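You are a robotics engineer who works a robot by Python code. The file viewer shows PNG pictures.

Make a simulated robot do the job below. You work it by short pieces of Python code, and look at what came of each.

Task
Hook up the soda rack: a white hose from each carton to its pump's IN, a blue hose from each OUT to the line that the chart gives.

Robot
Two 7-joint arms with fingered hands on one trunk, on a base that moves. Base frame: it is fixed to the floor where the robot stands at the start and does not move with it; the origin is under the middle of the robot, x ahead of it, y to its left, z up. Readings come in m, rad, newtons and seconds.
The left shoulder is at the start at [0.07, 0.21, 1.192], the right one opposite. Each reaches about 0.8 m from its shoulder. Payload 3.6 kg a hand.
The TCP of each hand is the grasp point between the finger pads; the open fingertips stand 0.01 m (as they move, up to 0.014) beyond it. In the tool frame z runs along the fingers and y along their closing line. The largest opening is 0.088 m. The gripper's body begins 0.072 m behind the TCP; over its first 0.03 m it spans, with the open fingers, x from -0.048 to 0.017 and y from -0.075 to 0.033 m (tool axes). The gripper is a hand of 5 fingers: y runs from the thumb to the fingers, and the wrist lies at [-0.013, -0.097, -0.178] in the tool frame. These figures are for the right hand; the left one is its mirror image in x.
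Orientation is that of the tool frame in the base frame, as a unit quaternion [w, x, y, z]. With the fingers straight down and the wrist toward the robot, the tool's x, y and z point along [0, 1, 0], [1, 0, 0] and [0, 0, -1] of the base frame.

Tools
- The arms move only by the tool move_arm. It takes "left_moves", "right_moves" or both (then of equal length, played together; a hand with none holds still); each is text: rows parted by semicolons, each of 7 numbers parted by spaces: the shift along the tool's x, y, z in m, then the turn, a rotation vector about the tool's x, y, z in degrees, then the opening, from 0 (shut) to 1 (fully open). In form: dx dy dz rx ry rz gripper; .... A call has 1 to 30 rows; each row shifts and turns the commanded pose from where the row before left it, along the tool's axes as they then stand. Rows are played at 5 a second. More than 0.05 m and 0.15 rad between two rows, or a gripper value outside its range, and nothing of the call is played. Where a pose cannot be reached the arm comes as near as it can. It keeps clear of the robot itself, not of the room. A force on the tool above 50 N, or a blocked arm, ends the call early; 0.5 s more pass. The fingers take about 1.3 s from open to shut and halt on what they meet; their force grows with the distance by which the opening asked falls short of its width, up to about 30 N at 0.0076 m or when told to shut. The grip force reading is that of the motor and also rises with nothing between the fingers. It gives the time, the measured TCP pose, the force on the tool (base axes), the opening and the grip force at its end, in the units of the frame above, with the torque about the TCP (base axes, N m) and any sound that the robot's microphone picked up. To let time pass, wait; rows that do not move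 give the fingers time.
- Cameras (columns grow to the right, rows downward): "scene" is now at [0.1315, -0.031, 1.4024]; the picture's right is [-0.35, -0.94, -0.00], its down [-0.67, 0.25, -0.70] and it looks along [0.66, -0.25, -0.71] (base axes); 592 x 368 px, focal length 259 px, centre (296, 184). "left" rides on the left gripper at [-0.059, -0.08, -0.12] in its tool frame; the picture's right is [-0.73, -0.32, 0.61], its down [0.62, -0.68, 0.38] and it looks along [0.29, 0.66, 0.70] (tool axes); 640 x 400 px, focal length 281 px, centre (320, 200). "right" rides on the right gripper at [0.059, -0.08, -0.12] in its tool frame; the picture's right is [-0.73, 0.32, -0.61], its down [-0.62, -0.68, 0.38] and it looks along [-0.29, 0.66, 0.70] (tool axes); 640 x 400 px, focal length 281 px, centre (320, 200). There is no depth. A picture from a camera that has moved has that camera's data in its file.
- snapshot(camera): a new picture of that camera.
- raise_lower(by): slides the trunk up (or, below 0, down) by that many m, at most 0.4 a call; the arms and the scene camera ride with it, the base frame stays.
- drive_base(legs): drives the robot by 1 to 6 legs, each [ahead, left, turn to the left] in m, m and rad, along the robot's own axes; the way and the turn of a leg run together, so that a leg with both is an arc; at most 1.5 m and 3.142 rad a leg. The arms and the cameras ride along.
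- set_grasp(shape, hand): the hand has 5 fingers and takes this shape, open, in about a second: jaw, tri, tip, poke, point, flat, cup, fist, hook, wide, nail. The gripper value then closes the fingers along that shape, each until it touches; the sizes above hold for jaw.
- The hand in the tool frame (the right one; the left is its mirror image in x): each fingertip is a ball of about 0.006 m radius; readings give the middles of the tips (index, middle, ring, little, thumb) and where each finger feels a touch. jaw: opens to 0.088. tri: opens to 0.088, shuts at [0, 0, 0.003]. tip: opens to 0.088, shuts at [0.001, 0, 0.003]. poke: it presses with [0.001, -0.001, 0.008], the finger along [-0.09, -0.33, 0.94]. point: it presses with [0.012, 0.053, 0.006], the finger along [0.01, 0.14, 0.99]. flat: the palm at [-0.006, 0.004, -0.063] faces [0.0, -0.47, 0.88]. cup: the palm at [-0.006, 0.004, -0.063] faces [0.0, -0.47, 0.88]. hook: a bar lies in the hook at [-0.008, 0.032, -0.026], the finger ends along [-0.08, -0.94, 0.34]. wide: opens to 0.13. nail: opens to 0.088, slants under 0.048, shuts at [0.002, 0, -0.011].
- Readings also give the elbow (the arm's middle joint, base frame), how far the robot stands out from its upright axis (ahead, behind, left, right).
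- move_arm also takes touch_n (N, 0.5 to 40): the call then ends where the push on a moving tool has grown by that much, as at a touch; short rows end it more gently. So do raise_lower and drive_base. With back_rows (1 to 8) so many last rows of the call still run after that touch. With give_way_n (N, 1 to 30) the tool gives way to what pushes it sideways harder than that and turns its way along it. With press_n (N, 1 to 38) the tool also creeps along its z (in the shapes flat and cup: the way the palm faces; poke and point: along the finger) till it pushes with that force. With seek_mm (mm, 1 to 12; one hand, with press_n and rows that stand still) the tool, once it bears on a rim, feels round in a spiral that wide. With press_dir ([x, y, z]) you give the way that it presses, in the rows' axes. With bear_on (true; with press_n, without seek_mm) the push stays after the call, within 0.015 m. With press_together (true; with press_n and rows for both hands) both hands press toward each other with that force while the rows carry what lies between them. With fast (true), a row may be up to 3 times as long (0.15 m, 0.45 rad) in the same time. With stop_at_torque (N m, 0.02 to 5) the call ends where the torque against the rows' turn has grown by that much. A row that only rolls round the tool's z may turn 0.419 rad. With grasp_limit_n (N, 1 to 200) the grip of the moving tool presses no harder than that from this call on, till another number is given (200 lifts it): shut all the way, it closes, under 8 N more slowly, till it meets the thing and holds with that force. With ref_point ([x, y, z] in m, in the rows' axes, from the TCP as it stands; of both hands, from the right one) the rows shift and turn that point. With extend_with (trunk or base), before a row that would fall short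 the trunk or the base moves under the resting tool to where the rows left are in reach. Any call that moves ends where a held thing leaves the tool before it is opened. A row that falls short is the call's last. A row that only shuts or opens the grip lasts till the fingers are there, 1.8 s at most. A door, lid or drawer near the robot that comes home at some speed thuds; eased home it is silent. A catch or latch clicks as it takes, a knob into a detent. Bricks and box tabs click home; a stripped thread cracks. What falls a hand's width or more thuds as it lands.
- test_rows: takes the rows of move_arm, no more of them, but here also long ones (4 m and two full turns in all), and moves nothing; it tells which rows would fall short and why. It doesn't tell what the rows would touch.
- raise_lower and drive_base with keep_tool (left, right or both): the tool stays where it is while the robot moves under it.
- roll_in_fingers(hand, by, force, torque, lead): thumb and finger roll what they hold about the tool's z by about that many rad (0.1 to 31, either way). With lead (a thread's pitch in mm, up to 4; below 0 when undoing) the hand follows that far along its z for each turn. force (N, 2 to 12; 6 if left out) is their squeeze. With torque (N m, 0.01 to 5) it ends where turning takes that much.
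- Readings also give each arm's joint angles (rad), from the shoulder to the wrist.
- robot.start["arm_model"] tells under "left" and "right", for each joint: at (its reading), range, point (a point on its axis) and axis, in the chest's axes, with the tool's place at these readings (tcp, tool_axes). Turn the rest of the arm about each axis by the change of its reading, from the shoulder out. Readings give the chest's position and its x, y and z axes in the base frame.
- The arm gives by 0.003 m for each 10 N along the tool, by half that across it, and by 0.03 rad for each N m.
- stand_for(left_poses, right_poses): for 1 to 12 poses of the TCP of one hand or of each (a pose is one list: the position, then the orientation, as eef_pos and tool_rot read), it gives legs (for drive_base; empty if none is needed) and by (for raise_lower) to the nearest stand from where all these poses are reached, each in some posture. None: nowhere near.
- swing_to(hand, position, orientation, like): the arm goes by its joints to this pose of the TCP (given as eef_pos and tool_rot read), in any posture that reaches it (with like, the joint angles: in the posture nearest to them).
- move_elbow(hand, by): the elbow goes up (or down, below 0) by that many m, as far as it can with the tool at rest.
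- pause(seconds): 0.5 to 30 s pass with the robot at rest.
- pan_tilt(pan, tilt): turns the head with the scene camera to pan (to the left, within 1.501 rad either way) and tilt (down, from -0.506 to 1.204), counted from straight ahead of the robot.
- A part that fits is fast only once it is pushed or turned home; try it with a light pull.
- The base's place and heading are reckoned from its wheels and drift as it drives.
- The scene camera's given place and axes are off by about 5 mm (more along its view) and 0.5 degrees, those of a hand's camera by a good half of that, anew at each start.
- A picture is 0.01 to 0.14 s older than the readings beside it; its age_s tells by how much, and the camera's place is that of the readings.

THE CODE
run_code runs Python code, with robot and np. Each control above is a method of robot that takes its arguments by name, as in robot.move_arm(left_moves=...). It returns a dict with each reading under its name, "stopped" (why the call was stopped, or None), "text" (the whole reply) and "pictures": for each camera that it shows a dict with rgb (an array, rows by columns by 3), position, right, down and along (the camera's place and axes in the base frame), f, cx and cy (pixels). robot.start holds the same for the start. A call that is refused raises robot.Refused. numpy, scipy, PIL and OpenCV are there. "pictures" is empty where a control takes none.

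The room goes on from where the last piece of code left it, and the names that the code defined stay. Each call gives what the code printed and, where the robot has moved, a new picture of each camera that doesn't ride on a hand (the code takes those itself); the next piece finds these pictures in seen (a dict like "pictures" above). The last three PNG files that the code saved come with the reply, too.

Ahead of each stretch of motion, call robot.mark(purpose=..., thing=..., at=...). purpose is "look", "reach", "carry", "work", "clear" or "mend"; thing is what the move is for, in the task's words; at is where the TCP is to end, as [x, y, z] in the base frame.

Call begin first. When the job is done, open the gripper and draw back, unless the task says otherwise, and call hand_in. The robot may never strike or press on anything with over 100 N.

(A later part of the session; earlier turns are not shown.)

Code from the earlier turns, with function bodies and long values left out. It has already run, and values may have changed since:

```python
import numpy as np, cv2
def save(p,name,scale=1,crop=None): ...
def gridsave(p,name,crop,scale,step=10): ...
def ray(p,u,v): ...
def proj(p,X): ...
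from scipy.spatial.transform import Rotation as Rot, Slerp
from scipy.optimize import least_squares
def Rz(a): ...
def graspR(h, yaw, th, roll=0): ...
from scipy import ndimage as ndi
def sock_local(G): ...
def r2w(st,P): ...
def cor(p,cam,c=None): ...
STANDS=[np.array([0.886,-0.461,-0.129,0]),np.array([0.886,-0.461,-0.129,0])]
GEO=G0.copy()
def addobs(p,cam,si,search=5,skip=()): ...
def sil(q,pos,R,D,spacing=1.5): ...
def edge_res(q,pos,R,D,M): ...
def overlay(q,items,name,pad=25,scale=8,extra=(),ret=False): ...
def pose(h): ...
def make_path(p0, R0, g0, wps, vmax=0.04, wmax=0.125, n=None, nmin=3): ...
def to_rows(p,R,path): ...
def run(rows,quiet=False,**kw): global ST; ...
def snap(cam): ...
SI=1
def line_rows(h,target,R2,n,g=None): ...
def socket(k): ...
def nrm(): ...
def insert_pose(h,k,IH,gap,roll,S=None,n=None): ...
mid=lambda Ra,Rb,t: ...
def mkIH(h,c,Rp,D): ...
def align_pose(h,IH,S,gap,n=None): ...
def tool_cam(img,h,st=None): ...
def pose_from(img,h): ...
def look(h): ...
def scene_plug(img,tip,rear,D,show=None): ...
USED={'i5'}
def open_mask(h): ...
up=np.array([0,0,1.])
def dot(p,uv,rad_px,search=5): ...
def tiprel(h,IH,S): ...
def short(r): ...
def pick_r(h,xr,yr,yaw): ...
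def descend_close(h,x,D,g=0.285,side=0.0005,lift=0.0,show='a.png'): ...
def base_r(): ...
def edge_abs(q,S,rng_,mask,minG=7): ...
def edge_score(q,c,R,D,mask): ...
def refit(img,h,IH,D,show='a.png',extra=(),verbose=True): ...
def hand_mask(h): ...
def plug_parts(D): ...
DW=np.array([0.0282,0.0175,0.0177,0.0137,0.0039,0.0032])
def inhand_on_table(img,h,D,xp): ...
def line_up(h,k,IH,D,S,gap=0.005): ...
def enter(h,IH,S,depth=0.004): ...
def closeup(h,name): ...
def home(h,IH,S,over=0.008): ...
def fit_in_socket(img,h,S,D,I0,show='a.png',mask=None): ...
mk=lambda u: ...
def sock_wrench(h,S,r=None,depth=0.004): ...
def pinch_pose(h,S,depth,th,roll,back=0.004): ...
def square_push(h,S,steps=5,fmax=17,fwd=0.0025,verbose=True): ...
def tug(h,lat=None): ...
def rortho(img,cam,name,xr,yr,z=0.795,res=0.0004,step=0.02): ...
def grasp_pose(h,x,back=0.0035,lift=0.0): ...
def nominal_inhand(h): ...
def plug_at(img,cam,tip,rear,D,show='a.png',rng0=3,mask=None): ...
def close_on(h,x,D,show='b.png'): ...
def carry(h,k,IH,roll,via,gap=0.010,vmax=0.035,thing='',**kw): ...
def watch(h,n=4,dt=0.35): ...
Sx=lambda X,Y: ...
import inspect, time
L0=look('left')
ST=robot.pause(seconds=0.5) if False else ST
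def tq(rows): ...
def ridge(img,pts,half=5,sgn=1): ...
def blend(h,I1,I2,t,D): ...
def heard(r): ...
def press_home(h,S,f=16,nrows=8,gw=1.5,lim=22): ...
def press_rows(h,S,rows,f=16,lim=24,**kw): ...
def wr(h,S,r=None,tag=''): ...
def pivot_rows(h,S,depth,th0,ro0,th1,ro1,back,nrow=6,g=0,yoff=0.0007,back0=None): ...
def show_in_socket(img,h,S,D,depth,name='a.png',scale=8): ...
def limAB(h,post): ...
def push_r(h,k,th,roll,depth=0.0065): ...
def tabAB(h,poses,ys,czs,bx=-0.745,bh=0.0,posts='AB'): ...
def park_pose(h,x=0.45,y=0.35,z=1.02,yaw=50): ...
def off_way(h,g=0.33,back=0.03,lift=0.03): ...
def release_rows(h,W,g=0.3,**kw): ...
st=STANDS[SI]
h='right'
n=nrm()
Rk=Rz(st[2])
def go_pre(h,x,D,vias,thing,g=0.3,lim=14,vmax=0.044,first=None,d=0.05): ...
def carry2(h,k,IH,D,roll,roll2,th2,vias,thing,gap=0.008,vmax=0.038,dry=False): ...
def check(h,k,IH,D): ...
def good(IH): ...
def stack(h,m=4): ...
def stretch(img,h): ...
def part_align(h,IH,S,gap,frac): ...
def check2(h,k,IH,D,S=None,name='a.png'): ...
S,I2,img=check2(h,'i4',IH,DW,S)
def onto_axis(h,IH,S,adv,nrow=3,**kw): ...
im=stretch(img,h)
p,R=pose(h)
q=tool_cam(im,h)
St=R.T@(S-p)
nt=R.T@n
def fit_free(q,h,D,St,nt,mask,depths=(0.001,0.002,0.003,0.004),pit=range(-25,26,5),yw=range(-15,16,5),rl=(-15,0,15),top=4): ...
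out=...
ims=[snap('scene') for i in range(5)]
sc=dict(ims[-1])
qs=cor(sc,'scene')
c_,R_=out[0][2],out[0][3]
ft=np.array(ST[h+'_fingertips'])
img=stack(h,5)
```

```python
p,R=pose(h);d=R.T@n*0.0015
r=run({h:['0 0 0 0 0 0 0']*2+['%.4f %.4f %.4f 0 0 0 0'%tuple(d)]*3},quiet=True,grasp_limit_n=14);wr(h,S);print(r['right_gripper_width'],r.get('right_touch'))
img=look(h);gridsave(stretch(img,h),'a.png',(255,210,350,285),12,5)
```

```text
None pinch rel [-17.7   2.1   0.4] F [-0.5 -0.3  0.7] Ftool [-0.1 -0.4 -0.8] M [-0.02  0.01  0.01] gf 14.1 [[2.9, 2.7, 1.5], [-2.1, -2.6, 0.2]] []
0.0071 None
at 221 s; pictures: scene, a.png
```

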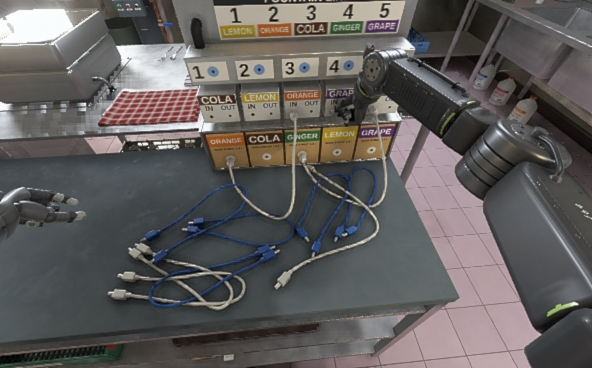

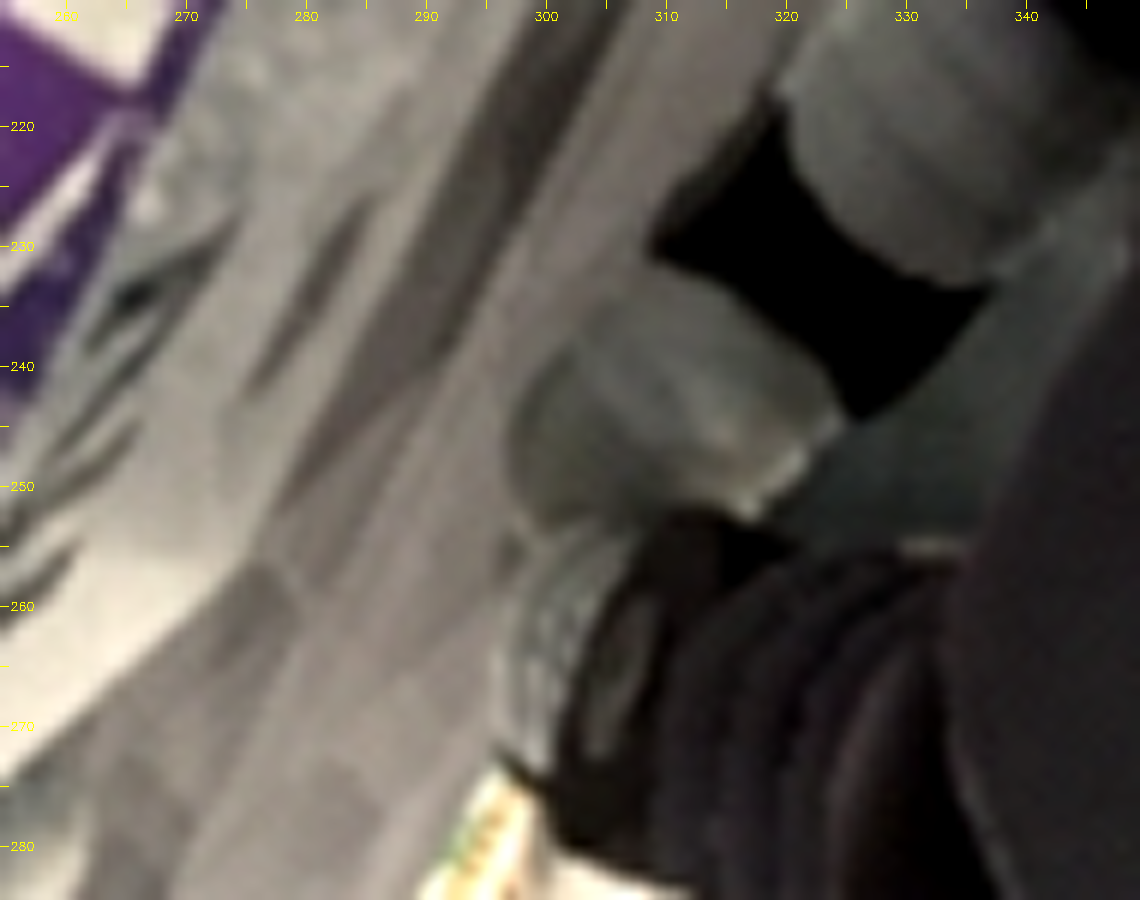

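```python
S0=snap('scene');gridsave(S0,'a.png',(270,135,410,300),6,10)
img=look(h);save(img,'b.png',scale=2)
rortho(S0,'scene','c.png',(-0.42,0.02),(-0.3,0.2),z=0.80,res=0.0005,step=0.05)
```

```text
at 221 s; pictures: a.png, b.png, c.png
```

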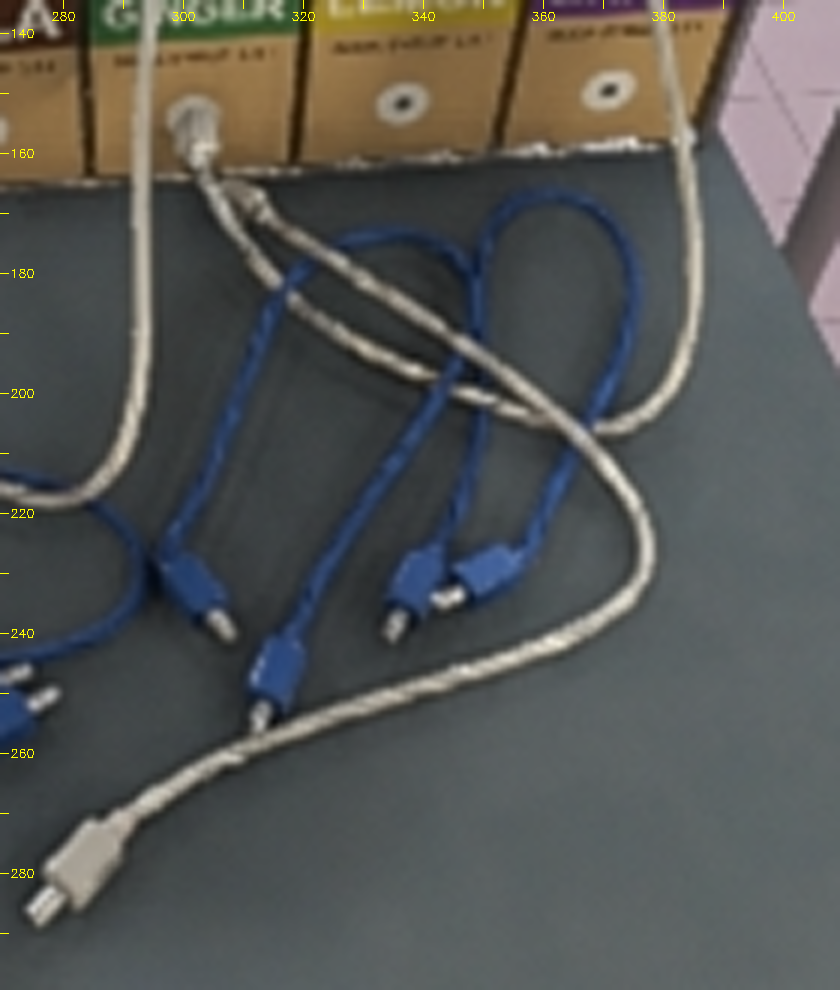

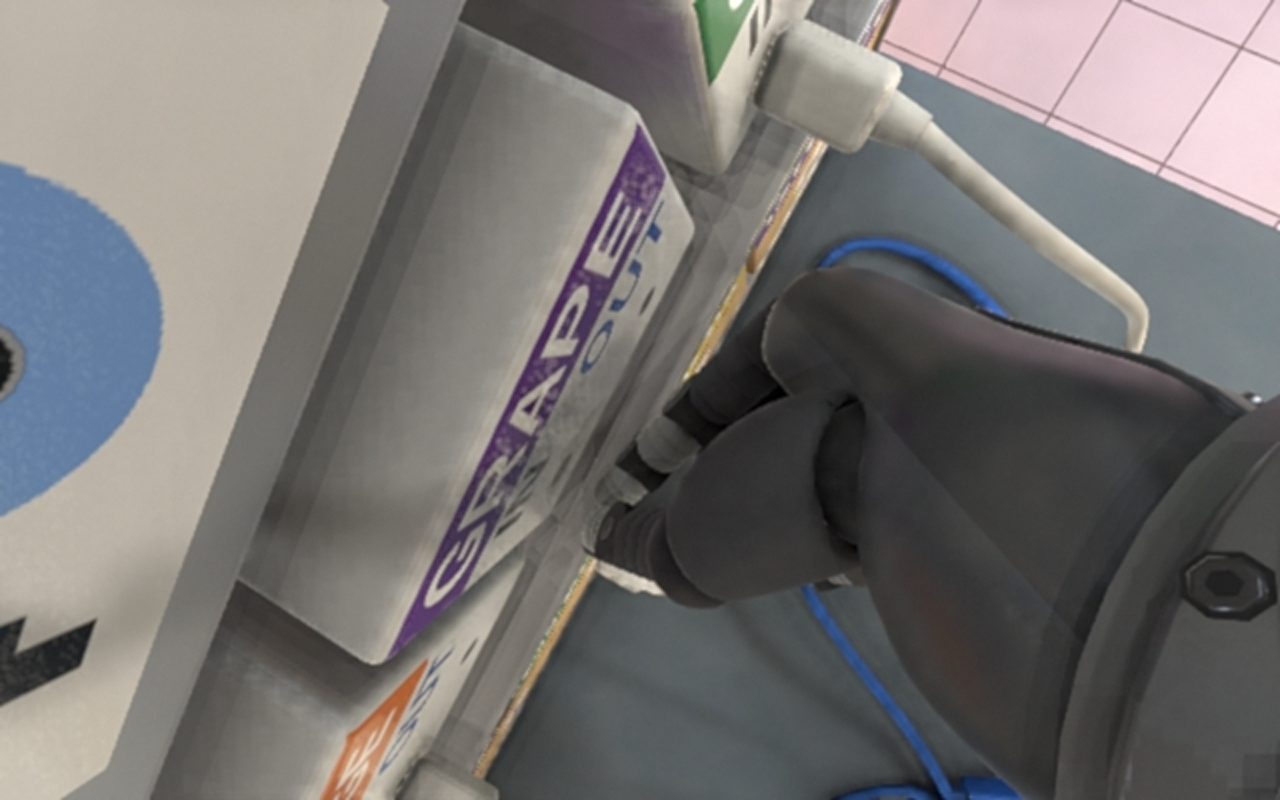

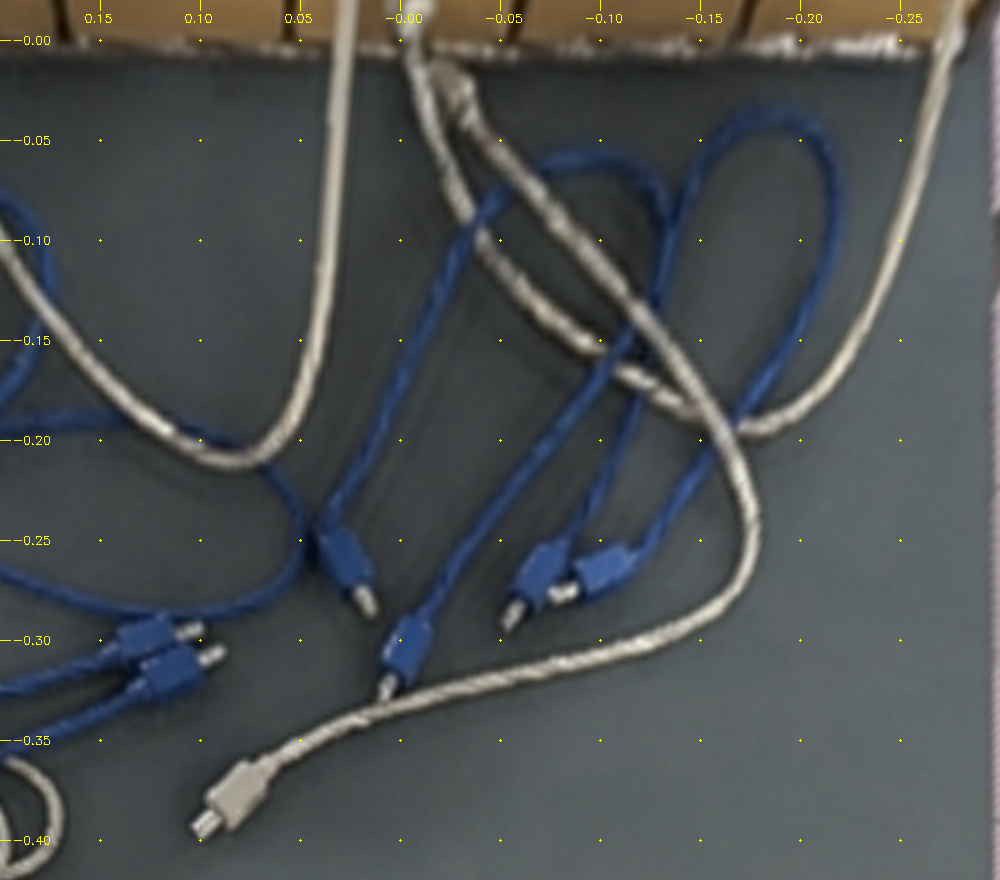

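```python
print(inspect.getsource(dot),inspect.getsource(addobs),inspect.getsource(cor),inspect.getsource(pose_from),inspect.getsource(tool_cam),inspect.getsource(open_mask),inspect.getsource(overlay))
TH=47;H='right'
poses=[pick_r(H,-0.378,0.082,135),push_r(H,'c5',47,55),push_r(H,'c5',66,50,0.02),pick_r(H,-0.35,-0.07,70),push_r(H,'i4',47,55),push_r(H,'i4',66,60,0.02)]
tabAB(H,poses,[0.08,0.14],[1.18,1.24],posts='A')
print(base_r(),ST['chest position'],ST['right_joint angles'])
```

```text
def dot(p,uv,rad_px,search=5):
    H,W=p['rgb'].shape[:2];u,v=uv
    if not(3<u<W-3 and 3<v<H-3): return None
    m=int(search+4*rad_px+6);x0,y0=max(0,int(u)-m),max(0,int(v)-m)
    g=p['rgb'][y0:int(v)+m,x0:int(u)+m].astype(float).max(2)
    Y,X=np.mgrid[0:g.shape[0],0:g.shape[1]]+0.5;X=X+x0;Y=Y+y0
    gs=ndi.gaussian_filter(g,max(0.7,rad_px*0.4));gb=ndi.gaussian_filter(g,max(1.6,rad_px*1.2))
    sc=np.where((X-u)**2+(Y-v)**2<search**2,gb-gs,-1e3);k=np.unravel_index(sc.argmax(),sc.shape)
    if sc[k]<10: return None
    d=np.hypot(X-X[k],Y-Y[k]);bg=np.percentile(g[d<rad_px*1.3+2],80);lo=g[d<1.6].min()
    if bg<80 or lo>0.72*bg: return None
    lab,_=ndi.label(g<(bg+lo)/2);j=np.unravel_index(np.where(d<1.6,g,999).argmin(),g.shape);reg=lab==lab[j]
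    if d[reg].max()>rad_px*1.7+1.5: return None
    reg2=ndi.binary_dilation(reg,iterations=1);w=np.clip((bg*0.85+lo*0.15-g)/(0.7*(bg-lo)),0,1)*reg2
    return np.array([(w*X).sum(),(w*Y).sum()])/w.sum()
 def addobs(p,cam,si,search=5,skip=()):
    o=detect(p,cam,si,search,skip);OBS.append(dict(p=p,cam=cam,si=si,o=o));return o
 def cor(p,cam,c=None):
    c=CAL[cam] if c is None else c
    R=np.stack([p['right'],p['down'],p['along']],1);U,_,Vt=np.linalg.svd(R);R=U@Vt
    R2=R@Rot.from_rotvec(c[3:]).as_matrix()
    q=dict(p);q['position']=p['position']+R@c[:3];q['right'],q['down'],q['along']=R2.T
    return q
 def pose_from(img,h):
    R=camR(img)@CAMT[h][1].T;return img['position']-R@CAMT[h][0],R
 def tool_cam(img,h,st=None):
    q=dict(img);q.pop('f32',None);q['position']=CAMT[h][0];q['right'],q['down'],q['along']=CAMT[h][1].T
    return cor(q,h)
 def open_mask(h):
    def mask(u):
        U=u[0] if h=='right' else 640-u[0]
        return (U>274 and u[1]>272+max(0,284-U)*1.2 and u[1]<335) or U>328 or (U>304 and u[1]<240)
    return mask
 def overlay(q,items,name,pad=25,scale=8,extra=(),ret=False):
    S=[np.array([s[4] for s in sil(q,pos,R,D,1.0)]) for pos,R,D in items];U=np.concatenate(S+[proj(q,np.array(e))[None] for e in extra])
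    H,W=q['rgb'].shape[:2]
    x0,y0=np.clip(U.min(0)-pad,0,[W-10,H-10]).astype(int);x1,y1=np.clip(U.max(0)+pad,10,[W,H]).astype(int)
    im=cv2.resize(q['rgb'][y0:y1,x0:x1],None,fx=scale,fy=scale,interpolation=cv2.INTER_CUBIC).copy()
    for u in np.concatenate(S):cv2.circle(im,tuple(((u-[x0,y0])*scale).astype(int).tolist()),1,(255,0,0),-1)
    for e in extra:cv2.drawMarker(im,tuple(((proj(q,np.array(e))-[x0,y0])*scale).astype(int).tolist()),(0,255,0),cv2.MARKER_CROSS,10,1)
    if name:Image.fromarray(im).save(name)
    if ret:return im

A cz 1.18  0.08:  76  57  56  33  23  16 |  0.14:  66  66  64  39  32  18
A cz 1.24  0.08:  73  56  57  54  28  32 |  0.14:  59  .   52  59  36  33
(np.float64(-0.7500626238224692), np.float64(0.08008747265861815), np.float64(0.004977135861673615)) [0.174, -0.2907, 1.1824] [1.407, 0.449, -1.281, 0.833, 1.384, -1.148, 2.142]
at 221 s; pictures: none, as the robot has not moved
```

```python
ALL=list(sock_local(GEO).keys());print(ALL)
def hole(img,uv,ell,search=6):
    # ell: projected rim points relative to its centre; match a dark ellipse, then take the centroid
    H,W=img['rgb'].shape[:2];u,v=uv;rad=np.abs(ell).max()
    if not(rad+2<u<W-rad-2 and rad+2<v<H-rad-2):return None
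    m=int(search+rad*2+5);x0,y0=max(0,int(u)-m),max(0,int(v)-m)
    g=img['rgb'][y0:int(v)+m,x0:int(u)+m].astype('f4').max(2)
    C=2*np.cov(ell.T)+np.eye(2)*0.6;Ci=np.linalg.inv(C);k=int(rad*1.6+3);yy,xx=np.mgrid[-k:k+1,-k:k+1]
    d=np.sqrt(Ci[0,0]*xx*xx+2*Ci[0,1]*xx*yy+Ci[1,1]*yy*yy);Cr=np.linalg.inv(C*1.5+np.eye(2)*3);d2=np.sqrt(Cr[0,0]*xx*xx+2*Cr[0,1]*xx*yy+Cr[1,1]*yy*yy)
    kin=(d<0.85).astype('f4');kout=((d>1.25)&(d2<1.35)).astype('f4')
    if kout.sum()<4:return None
    a=cv2.filter2D(g,-1,kin/kin.sum());b=cv2.filter2D(g,-1,kout/kout.sum());sd=np.sqrt(np.maximum(cv2.filter2D(g*g,-1,kout/kout.sum())-b*b,0))
    Y,X=np.mgrid[0:g.shape[0],0:g.shape[1]]+0.5;X=X+x0;Y=Y+y0
    sc=np.where((X-u)**2+(Y-v)**2<search**2,b-a-sd,-1e3);j=np.unravel_index(sc.argmax(),sc.shape)
    if sc[j]<12 or sd[j]>0.45*(b[j]-a[j]):return None
    c=np.array([X[j],Y[j]])
    for it in range(3):
        dx,dy=X-c[0],Y-c[1];dd=np.sqrt(Ci[0,0]*dx*dx+2*Ci[0,1]*dx*dy+Ci[1,1]*dy*dy)
        w=np.clip((b[j]*0.8+a[j]*0.2-g)/(0.6*(b[j]-a[j])),0,1)*(dd<1.35);c=np.array([(w*X).sum(),(w*Y).sum()])/w.sum()
    return c
def in_hand_px(h,u):
    U=u[0] if h=='right' else 640-u[0]
    return U>292 and u[1]>128+max(0,385-U)*1.05
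def pnp(img,h,k=None,verbose=True):
    q=cor(img,h);n=nrm();e1=np.cross(up,n);obs=[];th=np.linspace(0,2*np.pi,24,endpoint=False)
    for s in ALL:
        if s in USED:continue
        X=socket(s);z=(X-q['position'])@q['along']
        if z<0.03 or np.linalg.norm(X-q['position'])>0.42:continue
        uv=proj(q,X)
        if in_hand_px(h,uv):continue
        rr=0.0042 if s[0] in 'ci' else 0.0032;ell=proj(q,X+rr*(np.cos(th)[:,None]*e1+np.sin(th)[:,None]*up))-uv
        c=hole(img,uv,ell,search=min(14,3+0.004*q['f']/z))
        if c is not None:obs.append((s,X,c))
    def cam(x):
        Rr=Rot.from_rotvec(x[3:]).as_matrix();q2=dict(q);q2['position']=q['position']+x[:3]
        for kk in ('right','down','along'):q2[kk]=Rr@q[kk]
        return q2
    def res(x):
        q2=cam(x);out=[]
        for s,X,c in obs:
            z=(X-q2['position'])@q2['along'];sig=np.hypot(0.2,0.0003*q['f']/z)*(0.5 if s==k else 1);out+=list((proj(q2,X)-c)/sig)
        return np.r_[out,x[:3]/0.002,x[3:]/0.005]
    sol=least_squares(res,np.zeros(6),loss='soft_l1',f_scale=1.5,x_scale=[1e-3]*3+[.005]*3);x=sol.x;q2=cam(x)
    Rr=Rot.from_rotvec(x[3:]).as_matrix()
    def back(X):return q['position']+Rr.T@(X-q2['position'])
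    Sk=None
    if k:
        Sk=back(socket(k));o,d=q['position'],Sk-q['position'];d=d/np.linalg.norm(d)
        for s,X,c in obs:
            if s==k:o,d=ray(q,*c);Sk=o+d*((Sk-o)@d)
        if verbose:
            Jx=np.c_[np.eye(3),-np.cross(np.eye(3),Sk-o).T*-1];cov=np.linalg.inv(sol.jac.T@sol.jac)
            print('pnp',{s:(proj(q2,X)-c).round(1).tolist() for s,X,c in obs},'shift',(Rz(STANDS[SI][2]).T@(Sk-socket(k))*1e3).round(1),'along ray',round((Sk-socket(k))@d*1e3,1),'+-',round(np.sqrt(d@cov[:3,:3]@d)*1e3,1))
    return Sk
t0=time.time();img=look(h);Sx=pnp(img,h,'i4');print(time.time()-t0)
USED.discard('i3');Sx=pnp(L0,'left',None) if False else None;USED.add('i3')
```

```text
['c1', 'i1', 'o1', 'l1', 'c2', 'i2', 'o2', 'l2', 'c3', 'i3', 'o3', 'l3', 'c4', 'i4', 'o4', 'l4', 'c5', 'i5', 'o5', 'l5']
pnp {'c2': [0.3, 0.2], 'o3': [-0.3, -0.5], 'i4': [-0.2, 0.0], 'o4': [0.6, 0.0]} shift [ 1.2 -0.8 -0.6] along ray 0.5 +- 0.8
0.5208537578582764
at 221 s; pictures: none, as the robot has not moved
```

```python
S0=snap('scene');x=scene_plug(S0,(275.5,287),(288,273),DW)
def v1(p,R,pg,Rg):
    return [(p-n*0.06+up*0.005,R,0.1),(r2w(st,np.array([-0.25,-0.08,0.95])),mid(R,Rg,0.4),0.3),(pg+up*0.04-Rg[:,2]*0.01,mid(R,Rg,0.92),0.3)]
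x2=go_pre(h,x,DW,[v1],'white hose for GRAPE, free plug',lim=19)
```

```text
scene plug [ 0.5402 -0.3429  2.2035] -> [ 0.5374 -0.343   2.2052  0.7992] 126.3 0.22 28 rack frame [-0.377  0.082  0.799]
21 every row is in reach
None [0.789, 0.819, -1.309, 1.766, 1.881, -0.658, -0.07] []
hand plug [ 0.5376 -0.3445  2.1923  0.7992] yaw 125.6 shift mm [ 0.1 -1.5] 0.18 93
at 226 s; pictures: scene, a.png, b.png
```

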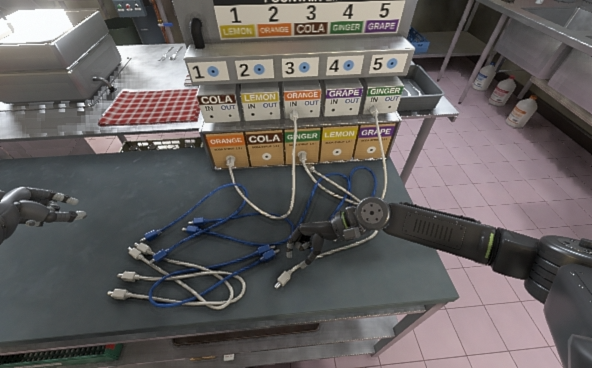

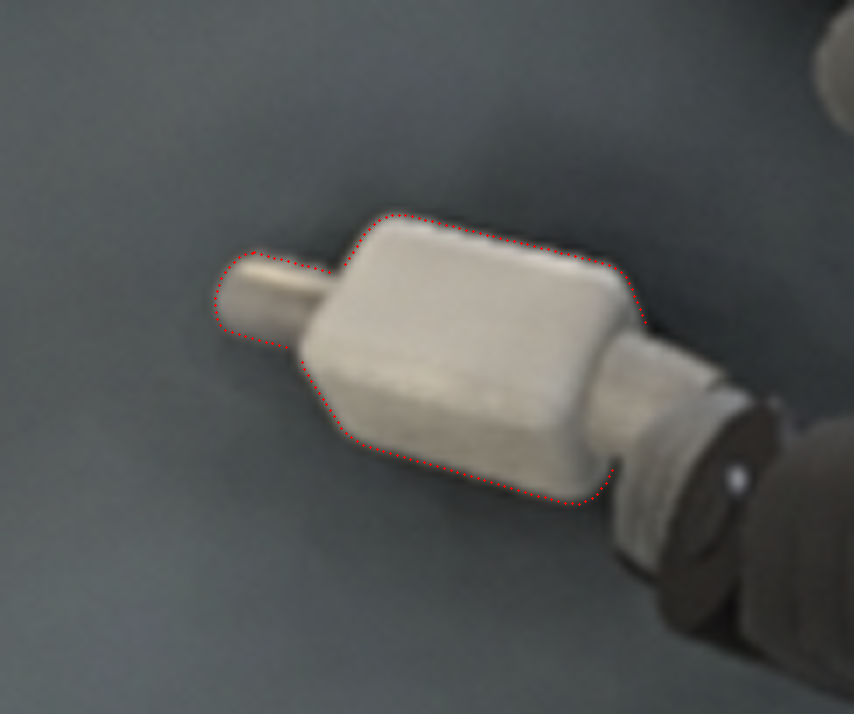

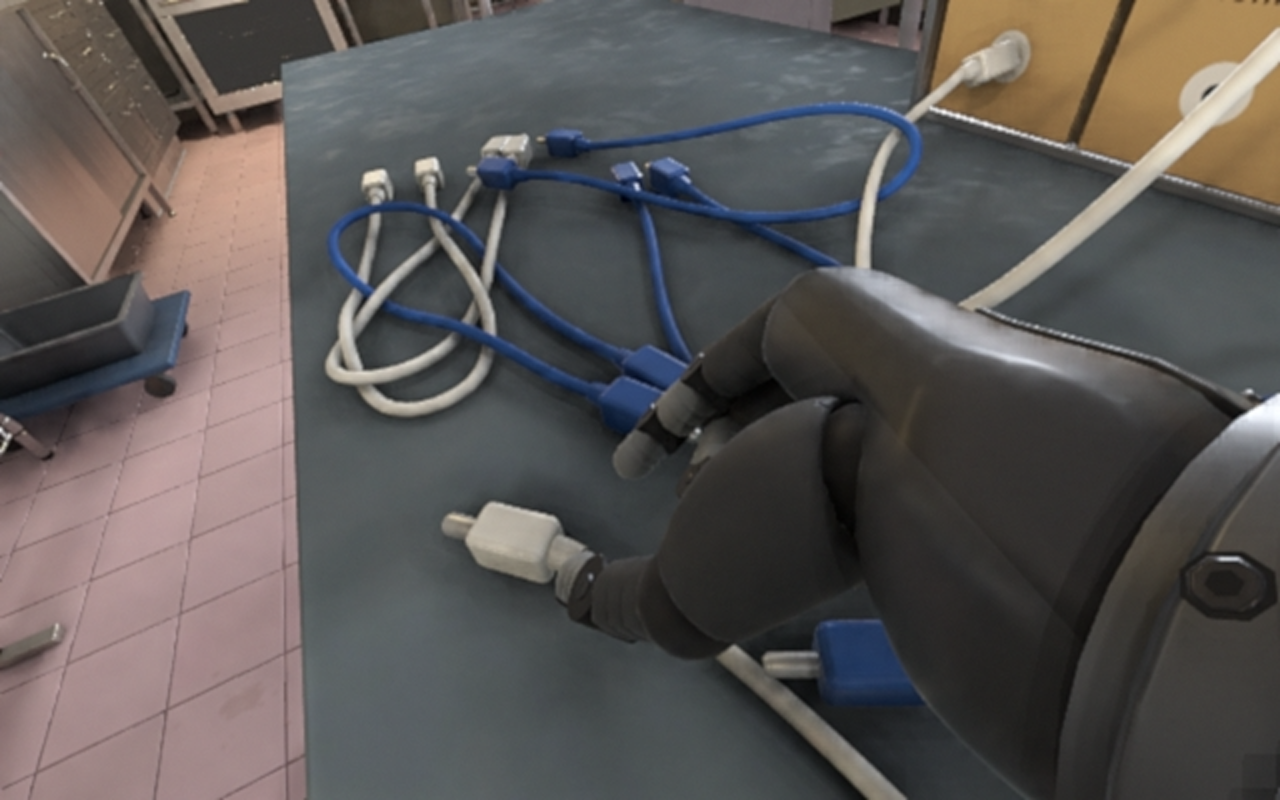

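```python
def finger_shift(h,img0,img1):
    # image shift of the thumb's end and of the index finger since the pick, as tool x,y in m
    out=[];q=tool_cam(img1,h)
    for (u0,u1,v0,v1),X in (((288,312,262,284),[0,-0.015,-0.004]),((316,340,205,232),[0,0.018,-0.012])):
        if h=='left':u0,u1=640-u1,640-u0
        g=lambda im:ndi.gaussian_filter(np.log(im['rgb'].astype('f4').mean(2)+8),0.7)
        a,b=g(img0),g(img1);m=7;c=cv2.matchTemplate(b[v0-m:v1+m,u0-m:u1+m],a[v0:v1,u0:u1],cv2.TM_CCOEFF_NORMED)
        cz=ndi.zoom(c,8,order=3,grid_mode=False);j=np.unravel_index(cz.argmax(),cz.shape);s=np.array([j[1],j[0]])*(c.shape[0]-1)/(cz.shape[0]-1)-m
        X=np.array(X);J=np.stack([proj(q,X+e*1e-3)-proj(q,X) for e in np.eye(3)[:2]],1);out.append((np.linalg.solve(J,s)*1e-3,cz.max()))
    return out
def refit3(img,h,IH0,IHc,D,name='a.png',extra=(),umin=None):
    # IH0: as picked (with its picture), IHc: last estimate
    q=tool_cam(stretch(img,h),h);m0=hand_mask(h)
    mask=m0 if umin is None else (lambda u:m0(u) or (u[0] if h=='right' else 640-u[0])<umin)
    (dt,ct),(di,ci)=finger_shift(h,IH0['img'],img);c0,R0=IH0['c'],IH0['R'];piv=np.array([0,c0[1],0.0028])
    if ci<0.6:di=np.zeros(2)
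    dv=R0.T@np.r_[dt[0]-di[0],0,0];sg=np.sign(R0[1,1]);w=0.021
    yaw0=sg*dv[0]/w;roll0=-sg*dv[2]/w;t0=R0.T@np.r_[(dt+di)/2,0];sy=0.025 if ct>0.6 else 0.07
    def PR(x):
        Rr=R0@Rot.from_rotvec([0,0,x[5]]).as_matrix()@Rot.from_rotvec([x[3],0,0]).as_matrix()@Rot.from_rotvec([0,x[4],0]).as_matrix()
        return piv+Rr@R0.T@(c0-piv)+R0@x[:3],Rr
    cand=sorted([(-edge_score(q,*PR(np.r_[t0,roll0,a,yaw0]),D,mask)+(a/0.35)**2*0.5,a) for a in np.radians(np.arange(-27,13,3))]);sols=[]
    for _,a in cand[:2]:
        x=np.r_[t0,roll0,a,yaw0]
        for it in range(4):
            M=edge_abs(q,sil(q,*PR(x),D,1.0),2.5 if it<2 else 1.5,mask)
            f=lambda x:np.r_[edge_res(q,*PR(x),D,M),(x[:3]-t0)/[0.0012,0.0003,0.0006],(x[3:]-[roll0,0,yaw0])/[0.04,0.3,sy*0.6]]
            s=least_squares(f,x,loss='soft_l1',f_scale=0.5,x_scale=[1e-3]*3+[.03]*3,max_nfev=12);x=s.x
        sols.append((-edge_score(q,*PR(x),D,mask)+s.cost/len(M)*10,x,len(M),np.std(s.fun[:-6])))
    sols.sort(key=lambda t:t[0]);_,x,nm,e=sols[0];I2=mkIH(h,*PR(x),D)
    print('thumb',(dt*1e3).round(1),round(ct,2),'index',(di*1e3).round(1),round(ci,2),'-> yaw',round(np.degrees(yaw0),1),'| fit slip',(x[:3]*1e3).round(1),'roll,pitch,yaw',np.degrees(x[3:]).round(1),nm,round(e,2))
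    if name:overlay(q,[(I2['c'],I2['R'],D)],name,30,8,extra=extra)
    return I2
def check3(h,k,IH0,D,name='a.png',umin=None):
    img=look(h);S=pnp(img,h,k);p,R=pose(h);I2=refit3(img,h,IH0,IH0,D,name,extra=[R.T@(S-p)],umin=umin)
    a=Rz(STANDS[SI][2]).T@R@I2['a'];print('tip rel',tiprel(h,I2,S).round(1),'axis off',np.degrees(a[1:]).round(1));return S,I2,img
def rp(x,y,z):return r2w(STANDS[SI],np.array([x,y,z]))
def rR(h,yaw,th,roll):return graspR(h,yaw+np.degrees(STANDS[SI][2]),th,roll)
x=x2;IH0=descend_close(h,x,DW,show='b.png')
if good(IH0):
    def via(p,R,pi,Ri): return [(p+up*0.06,R,0),(rp(-0.33,-0.12,0.93),rR(h,70,TH,20),0),(rp(-0.25,-0.27,0.91),rR(h,15,TH,48),0),(rp(-0.13,-0.262,0.86),Ri,0),(pi-n*0.02,Ri,0)]
    r=carry2(h,'c5',IH0,DW,55,50,66,[via],'GRAPE white hose to GRAPE carton',vmax=0.04)
    if r:S,IH,img=check3(h,'c5',IH0,DW)
```

```text
down: err mm [0.5 2.  1.2] F [0.1, -1.3, -0.3] None None
closed: w 0.0122 gf 19.3 [[-0.0002, 0.0101, 0.003], None, None, None, [0.0005, -0.0086, 0.0019]] [[-0.0002, 0.0121, 0.0031], [0.0004, -0.0117, 0.0016]]
on table: offset mm [ 1.5 -0.9 -1. ] rot [ 0.  -0.3 -1.4] 0.22 73
27 +5 rows: every row is in reach
at 229 s; pictures: scene, b.png
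```

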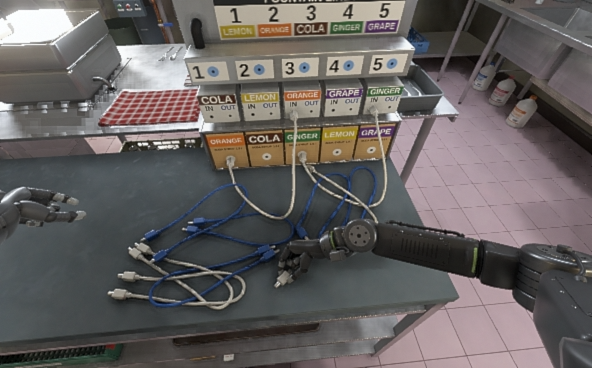

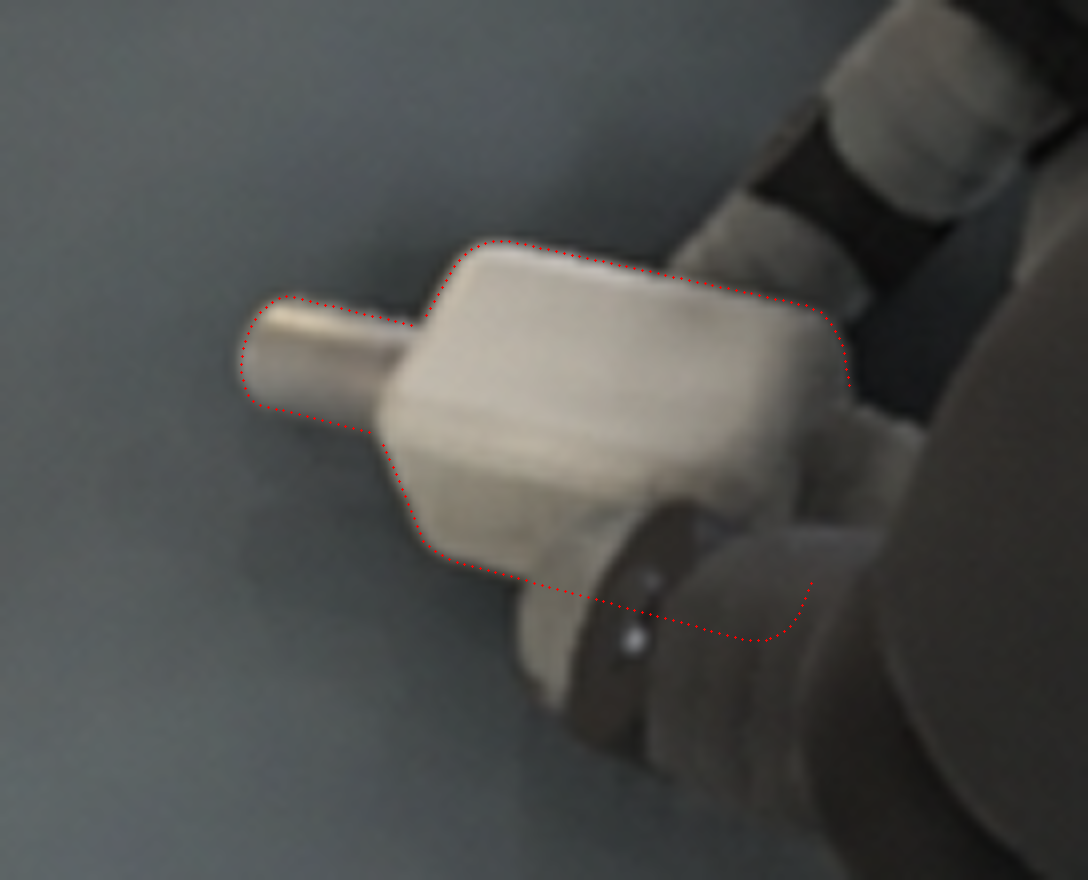

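```python
def carry2(h,k,IH,D,roll,roll2,th2,vias,thing,gap=0.007,vmax=0.04,dry=False):
    n=nrm();p,R=pose(h);S=socket(k);pi,Ri=insert_pose(h,k,IH,gap,roll)
    for via in vias:
        W=via(p,R,pi,Ri)+[(pi,Ri,0)];path=make_path(p,R,0,W,vmax=vmax);rows={h:to_rows(p,R,path)}
        tail=[(*pinch_pose(h,S,0.005,TH+(th2-TH)*t,roll+(roll2-roll)*t),0) for t in (0,0.33,0.67,1)];tail.append((tail[-1][0]+n*0.02,tail[-1][1],0))
        idx=np.unique(np.linspace(0,len(path)-1,min(len(path),25)).round().astype(int))
        txt=tq({h:to_rows(p,R,[path[i] for i in idx]+tail)});print(len(path),'rows',len(idx),'+5:',txt)
        if 'every row' in txt:
            if dry:return True
            robot.mark(purpose='carry',thing=thing,at=(pi+n*(gap+0.014)).tolist())
            r=run(rows,quiet=True);short(r);print('carried',r['stopped'],'F',r[h+'_contact_force'],'w',r[h+'_gripper_width'],'gf',r[h+'_grip_force'],'q',r[h+'_joint angles'],np.array(r[h+'_fingertips'])[[0,4]].tolist(),heard(r));return r
    return None
r=carry2(h,'c5',IH0,DW,55,50,66,[via],'GRAPE white hose to GRAPE carton',vmax=0.04)
if r:S,IH,img=check3(h,'c5',IH0,DW);save(img,'b.png',scale=2)
```

```text
27 rows 25 +5: every row is in reach
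carried None F [-0.7, -0.1, -0.1] w 0.0119 gf 18.8 q [0.976, 0.728, -1.145, 1.04, 1.127, -0.714, 2.464] [[-0.0002, 0.0121, 0.0031], [0.0007, -0.011, 0.0019]] []
pnp {'c5': [0.0, 0.0]} shift [ 0.8 -0.3  0.4] along ray 0.0 +- 2.0
thumb [ 1.  -0.4] 0.83 index [ 0.6 -0.2] 0.98 -> yaw -0.8 | fit slip [0.3 0.3 0.8] roll,pitch,yaw [ 0.3 -2.3  0.6] 112 0.24
tip rel [-6.7  3.2 -1.9] axis off [-1.3  1.3]
at 235 s; pictures: scene, a.png, b.png
```

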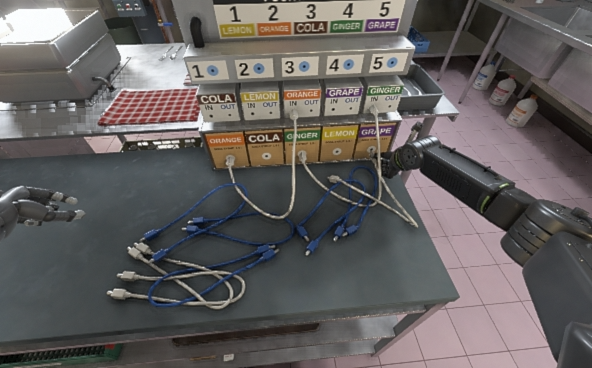

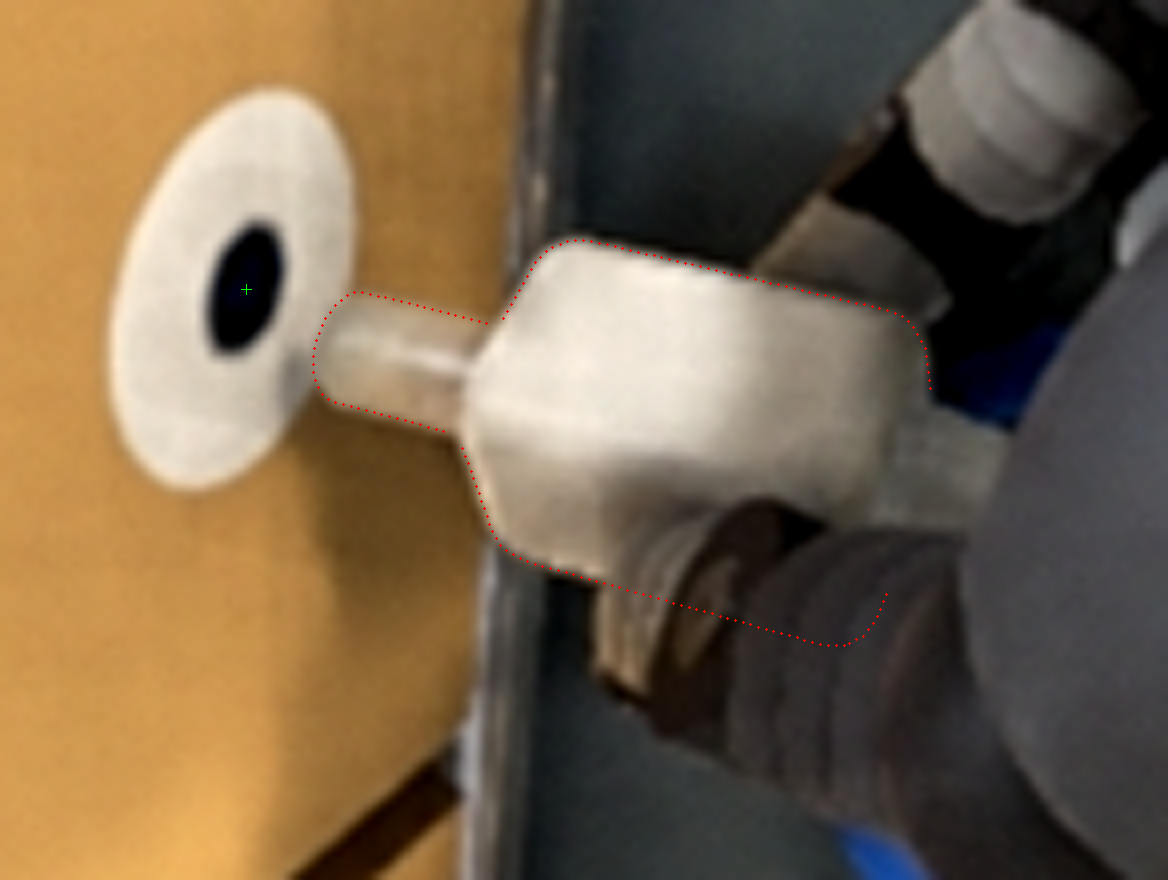

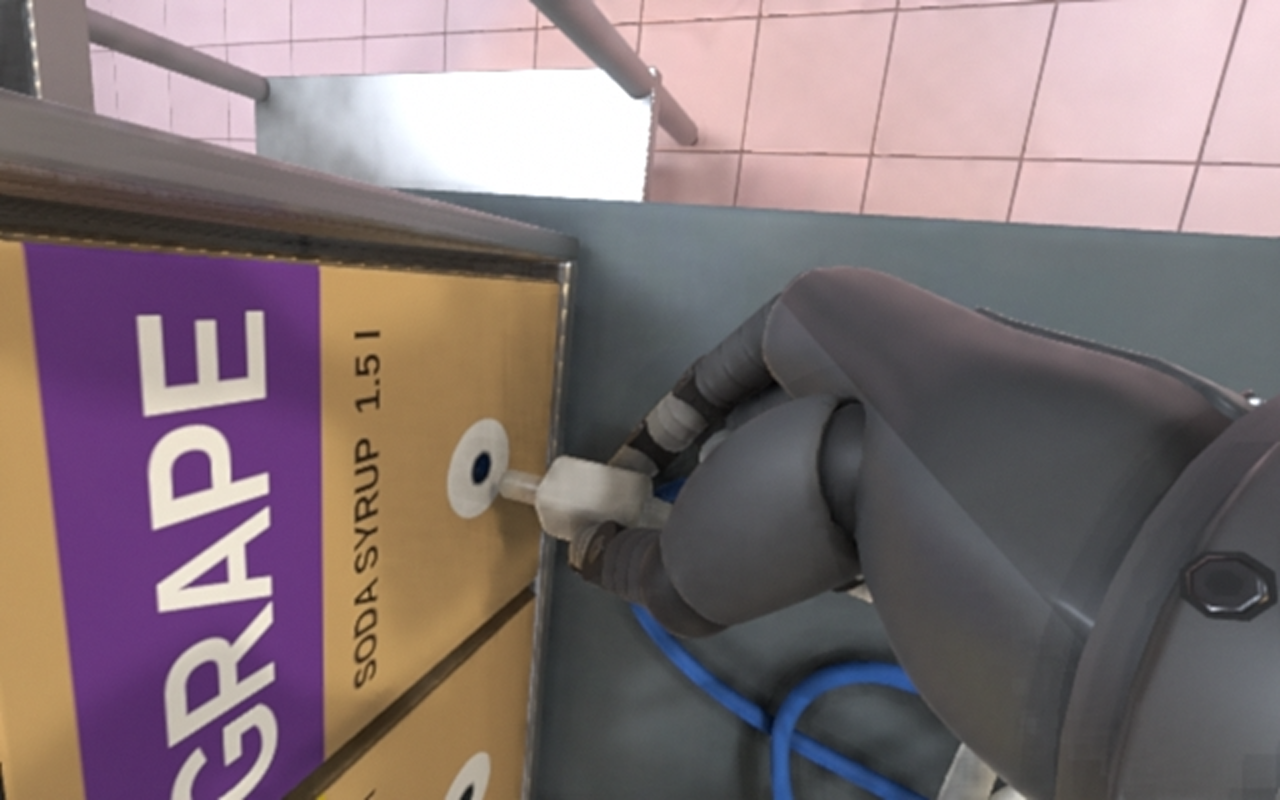

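```python
def line_up3(h,k,IH0,IH,D,S,gap=0.003):
    pi,Ri=align_pose(h,IH,S,gap);p,R=pose(h)
    nrow=max(2,int(np.ceil(max(np.linalg.norm(pi-p)/0.006,Rot.from_matrix(R.T@Ri).magnitude()/0.07))))
    r=run(line_rows(h,pi,Ri,nrow),quiet=True);short(r)
    return check3(h,k,IH0,D)
robot.mark(purpose='work',thing='GRAPE white hose into GRAPE carton',at=(align_pose(h,IH,S,-0.0137)[0]).tolist())
S,IH,img=line_up3(h,'c5',IH0,IH,DW,S)
```

```text
pnp {'c5': [0.0, 0.0]} shift [ 1.  -0.7  0.3] along ray 0.0 +- 2.0
thumb [ 0.6 -1.7] 0.84 index [ 0.9 -0.3] 0.98 -> yaw 0.4 | fit slip [-0.1  0.7  1.4] roll,pitch,yaw [-1.3 -2.9  1.9] 114 0.23
tip rel [-2.9 -0.7  0.6] axis off [0.2 1.6]
at 236 s; pictures: scene, a.png
```

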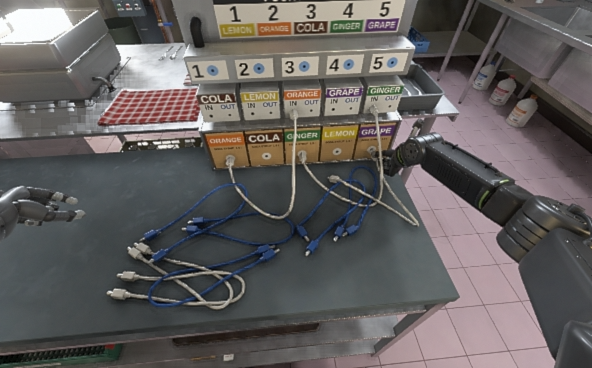

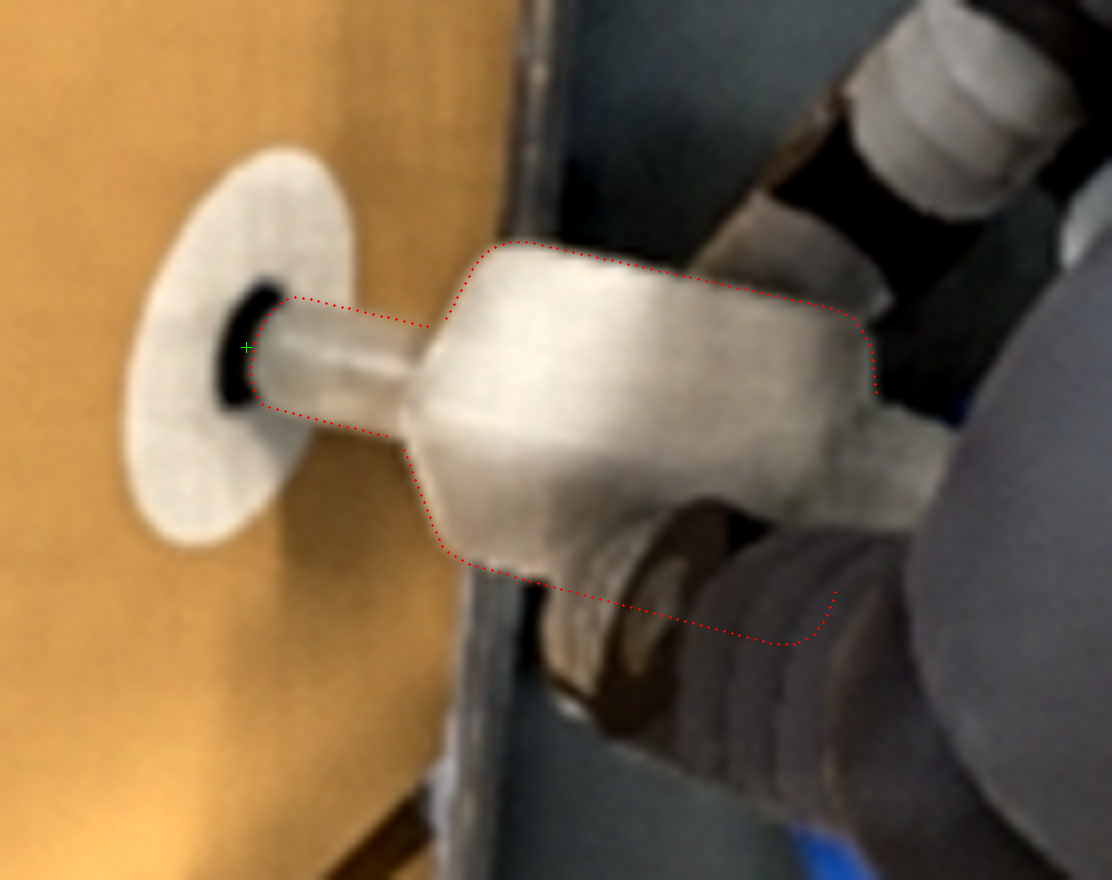

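```python
def enter3(h,IH,S,depth=0.007,touch=3.5,k=0.7):
    n=nrm();p,R=pose(h);d=tiprel(h,IH,S)*1e-3;lat=-Rz(STANDS[SI][2])@np.r_[0,d[1:]]*k;go=depth-d[0];m=int(np.ceil(go/0.002))
    path=[(p+lat+n*go*(i+0.5)/(m-0.5),R,0) for i in range(m)]
    r=run({h:to_rows(p,R,path)},quiet=True,touch_n=touch);r['stopped']=(r['stopped'] or 'ran through')[:18];wr(h,S,r,'enter');print('  tip rel',tiprel(h,IH,S).round(1));return r
def view(h,name='a.png'):
    img=look(h);gridsave(stretch(img,h),name,(235,200,350,285) if h=='right' else (290,200,405,285),9,5);return img
r=enter3(h,IH,S);img=view(h)
```

```text
enter stopped in row 5 ( pinch rel [-28.4  -1.6  -0.3] F [-0.4  0.5 -0.5] Ftool [-0.7  0.1  0.2] M [ 0.01  0.03 -0.02] gf 19.3 [[1.9, 11.9, 3.4], [-1.6, -10.9, 2.0]] []
  tip rel [ 4.1 -2.4  1. ]
at 238 s; pictures: scene, a.png
```

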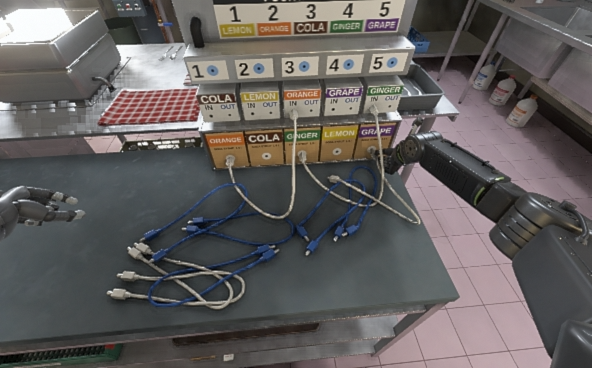

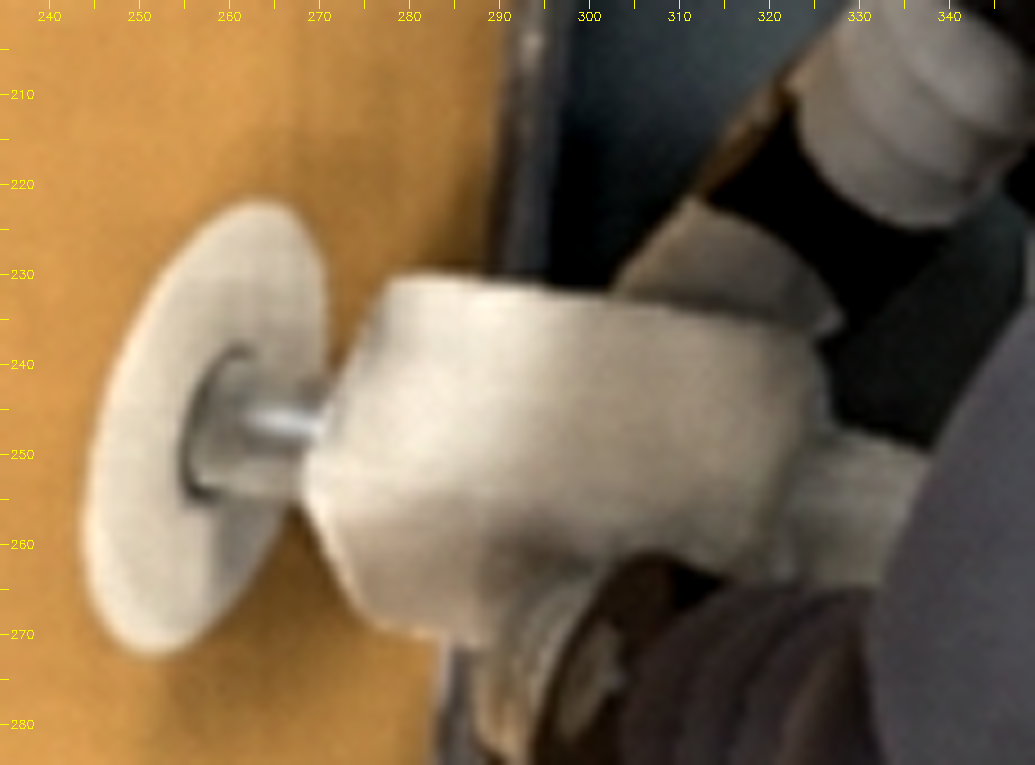

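```python
def stage1(h,S,dy0,adv=0.007,dy1=0.002,du=0.0,touch=10):
    n=nrm();p,R=pose(h);y=R[:,1];u=np.cross(n,y);u=u if u@(-R[:,2])>0 else -u
    path=[(p-y*dy0+u*du+n*0.001,R,0)]+[(p-y*(dy0+dy1*t)+u*du+n*(0.001+(adv-0.001)*t),R,0) for t in (0.33,0.67,1)]
    r=run({h:to_rows(p,R,path)},quiet=True,touch_n=touch);r['stopped']=(r['stopped'] or 'ran through')[:18];wr(h,S,r,'stage1');return r
r=stage1(h,S,0.002,adv=0.008);img=view(h)
```

```text
stage1 ran through pinch rel [-23.7  -0.    0.9] F [-8.9 -1.2 -2.5] Ftool [-6.7  2.6 -5.9] M [ 0.01  0.02 -0.02] gf 19.5 [[1.2, 12.4, 3.4], [-1.6, -9.8, 2.0]] []
at 240 s; pictures: scene, a.png
```

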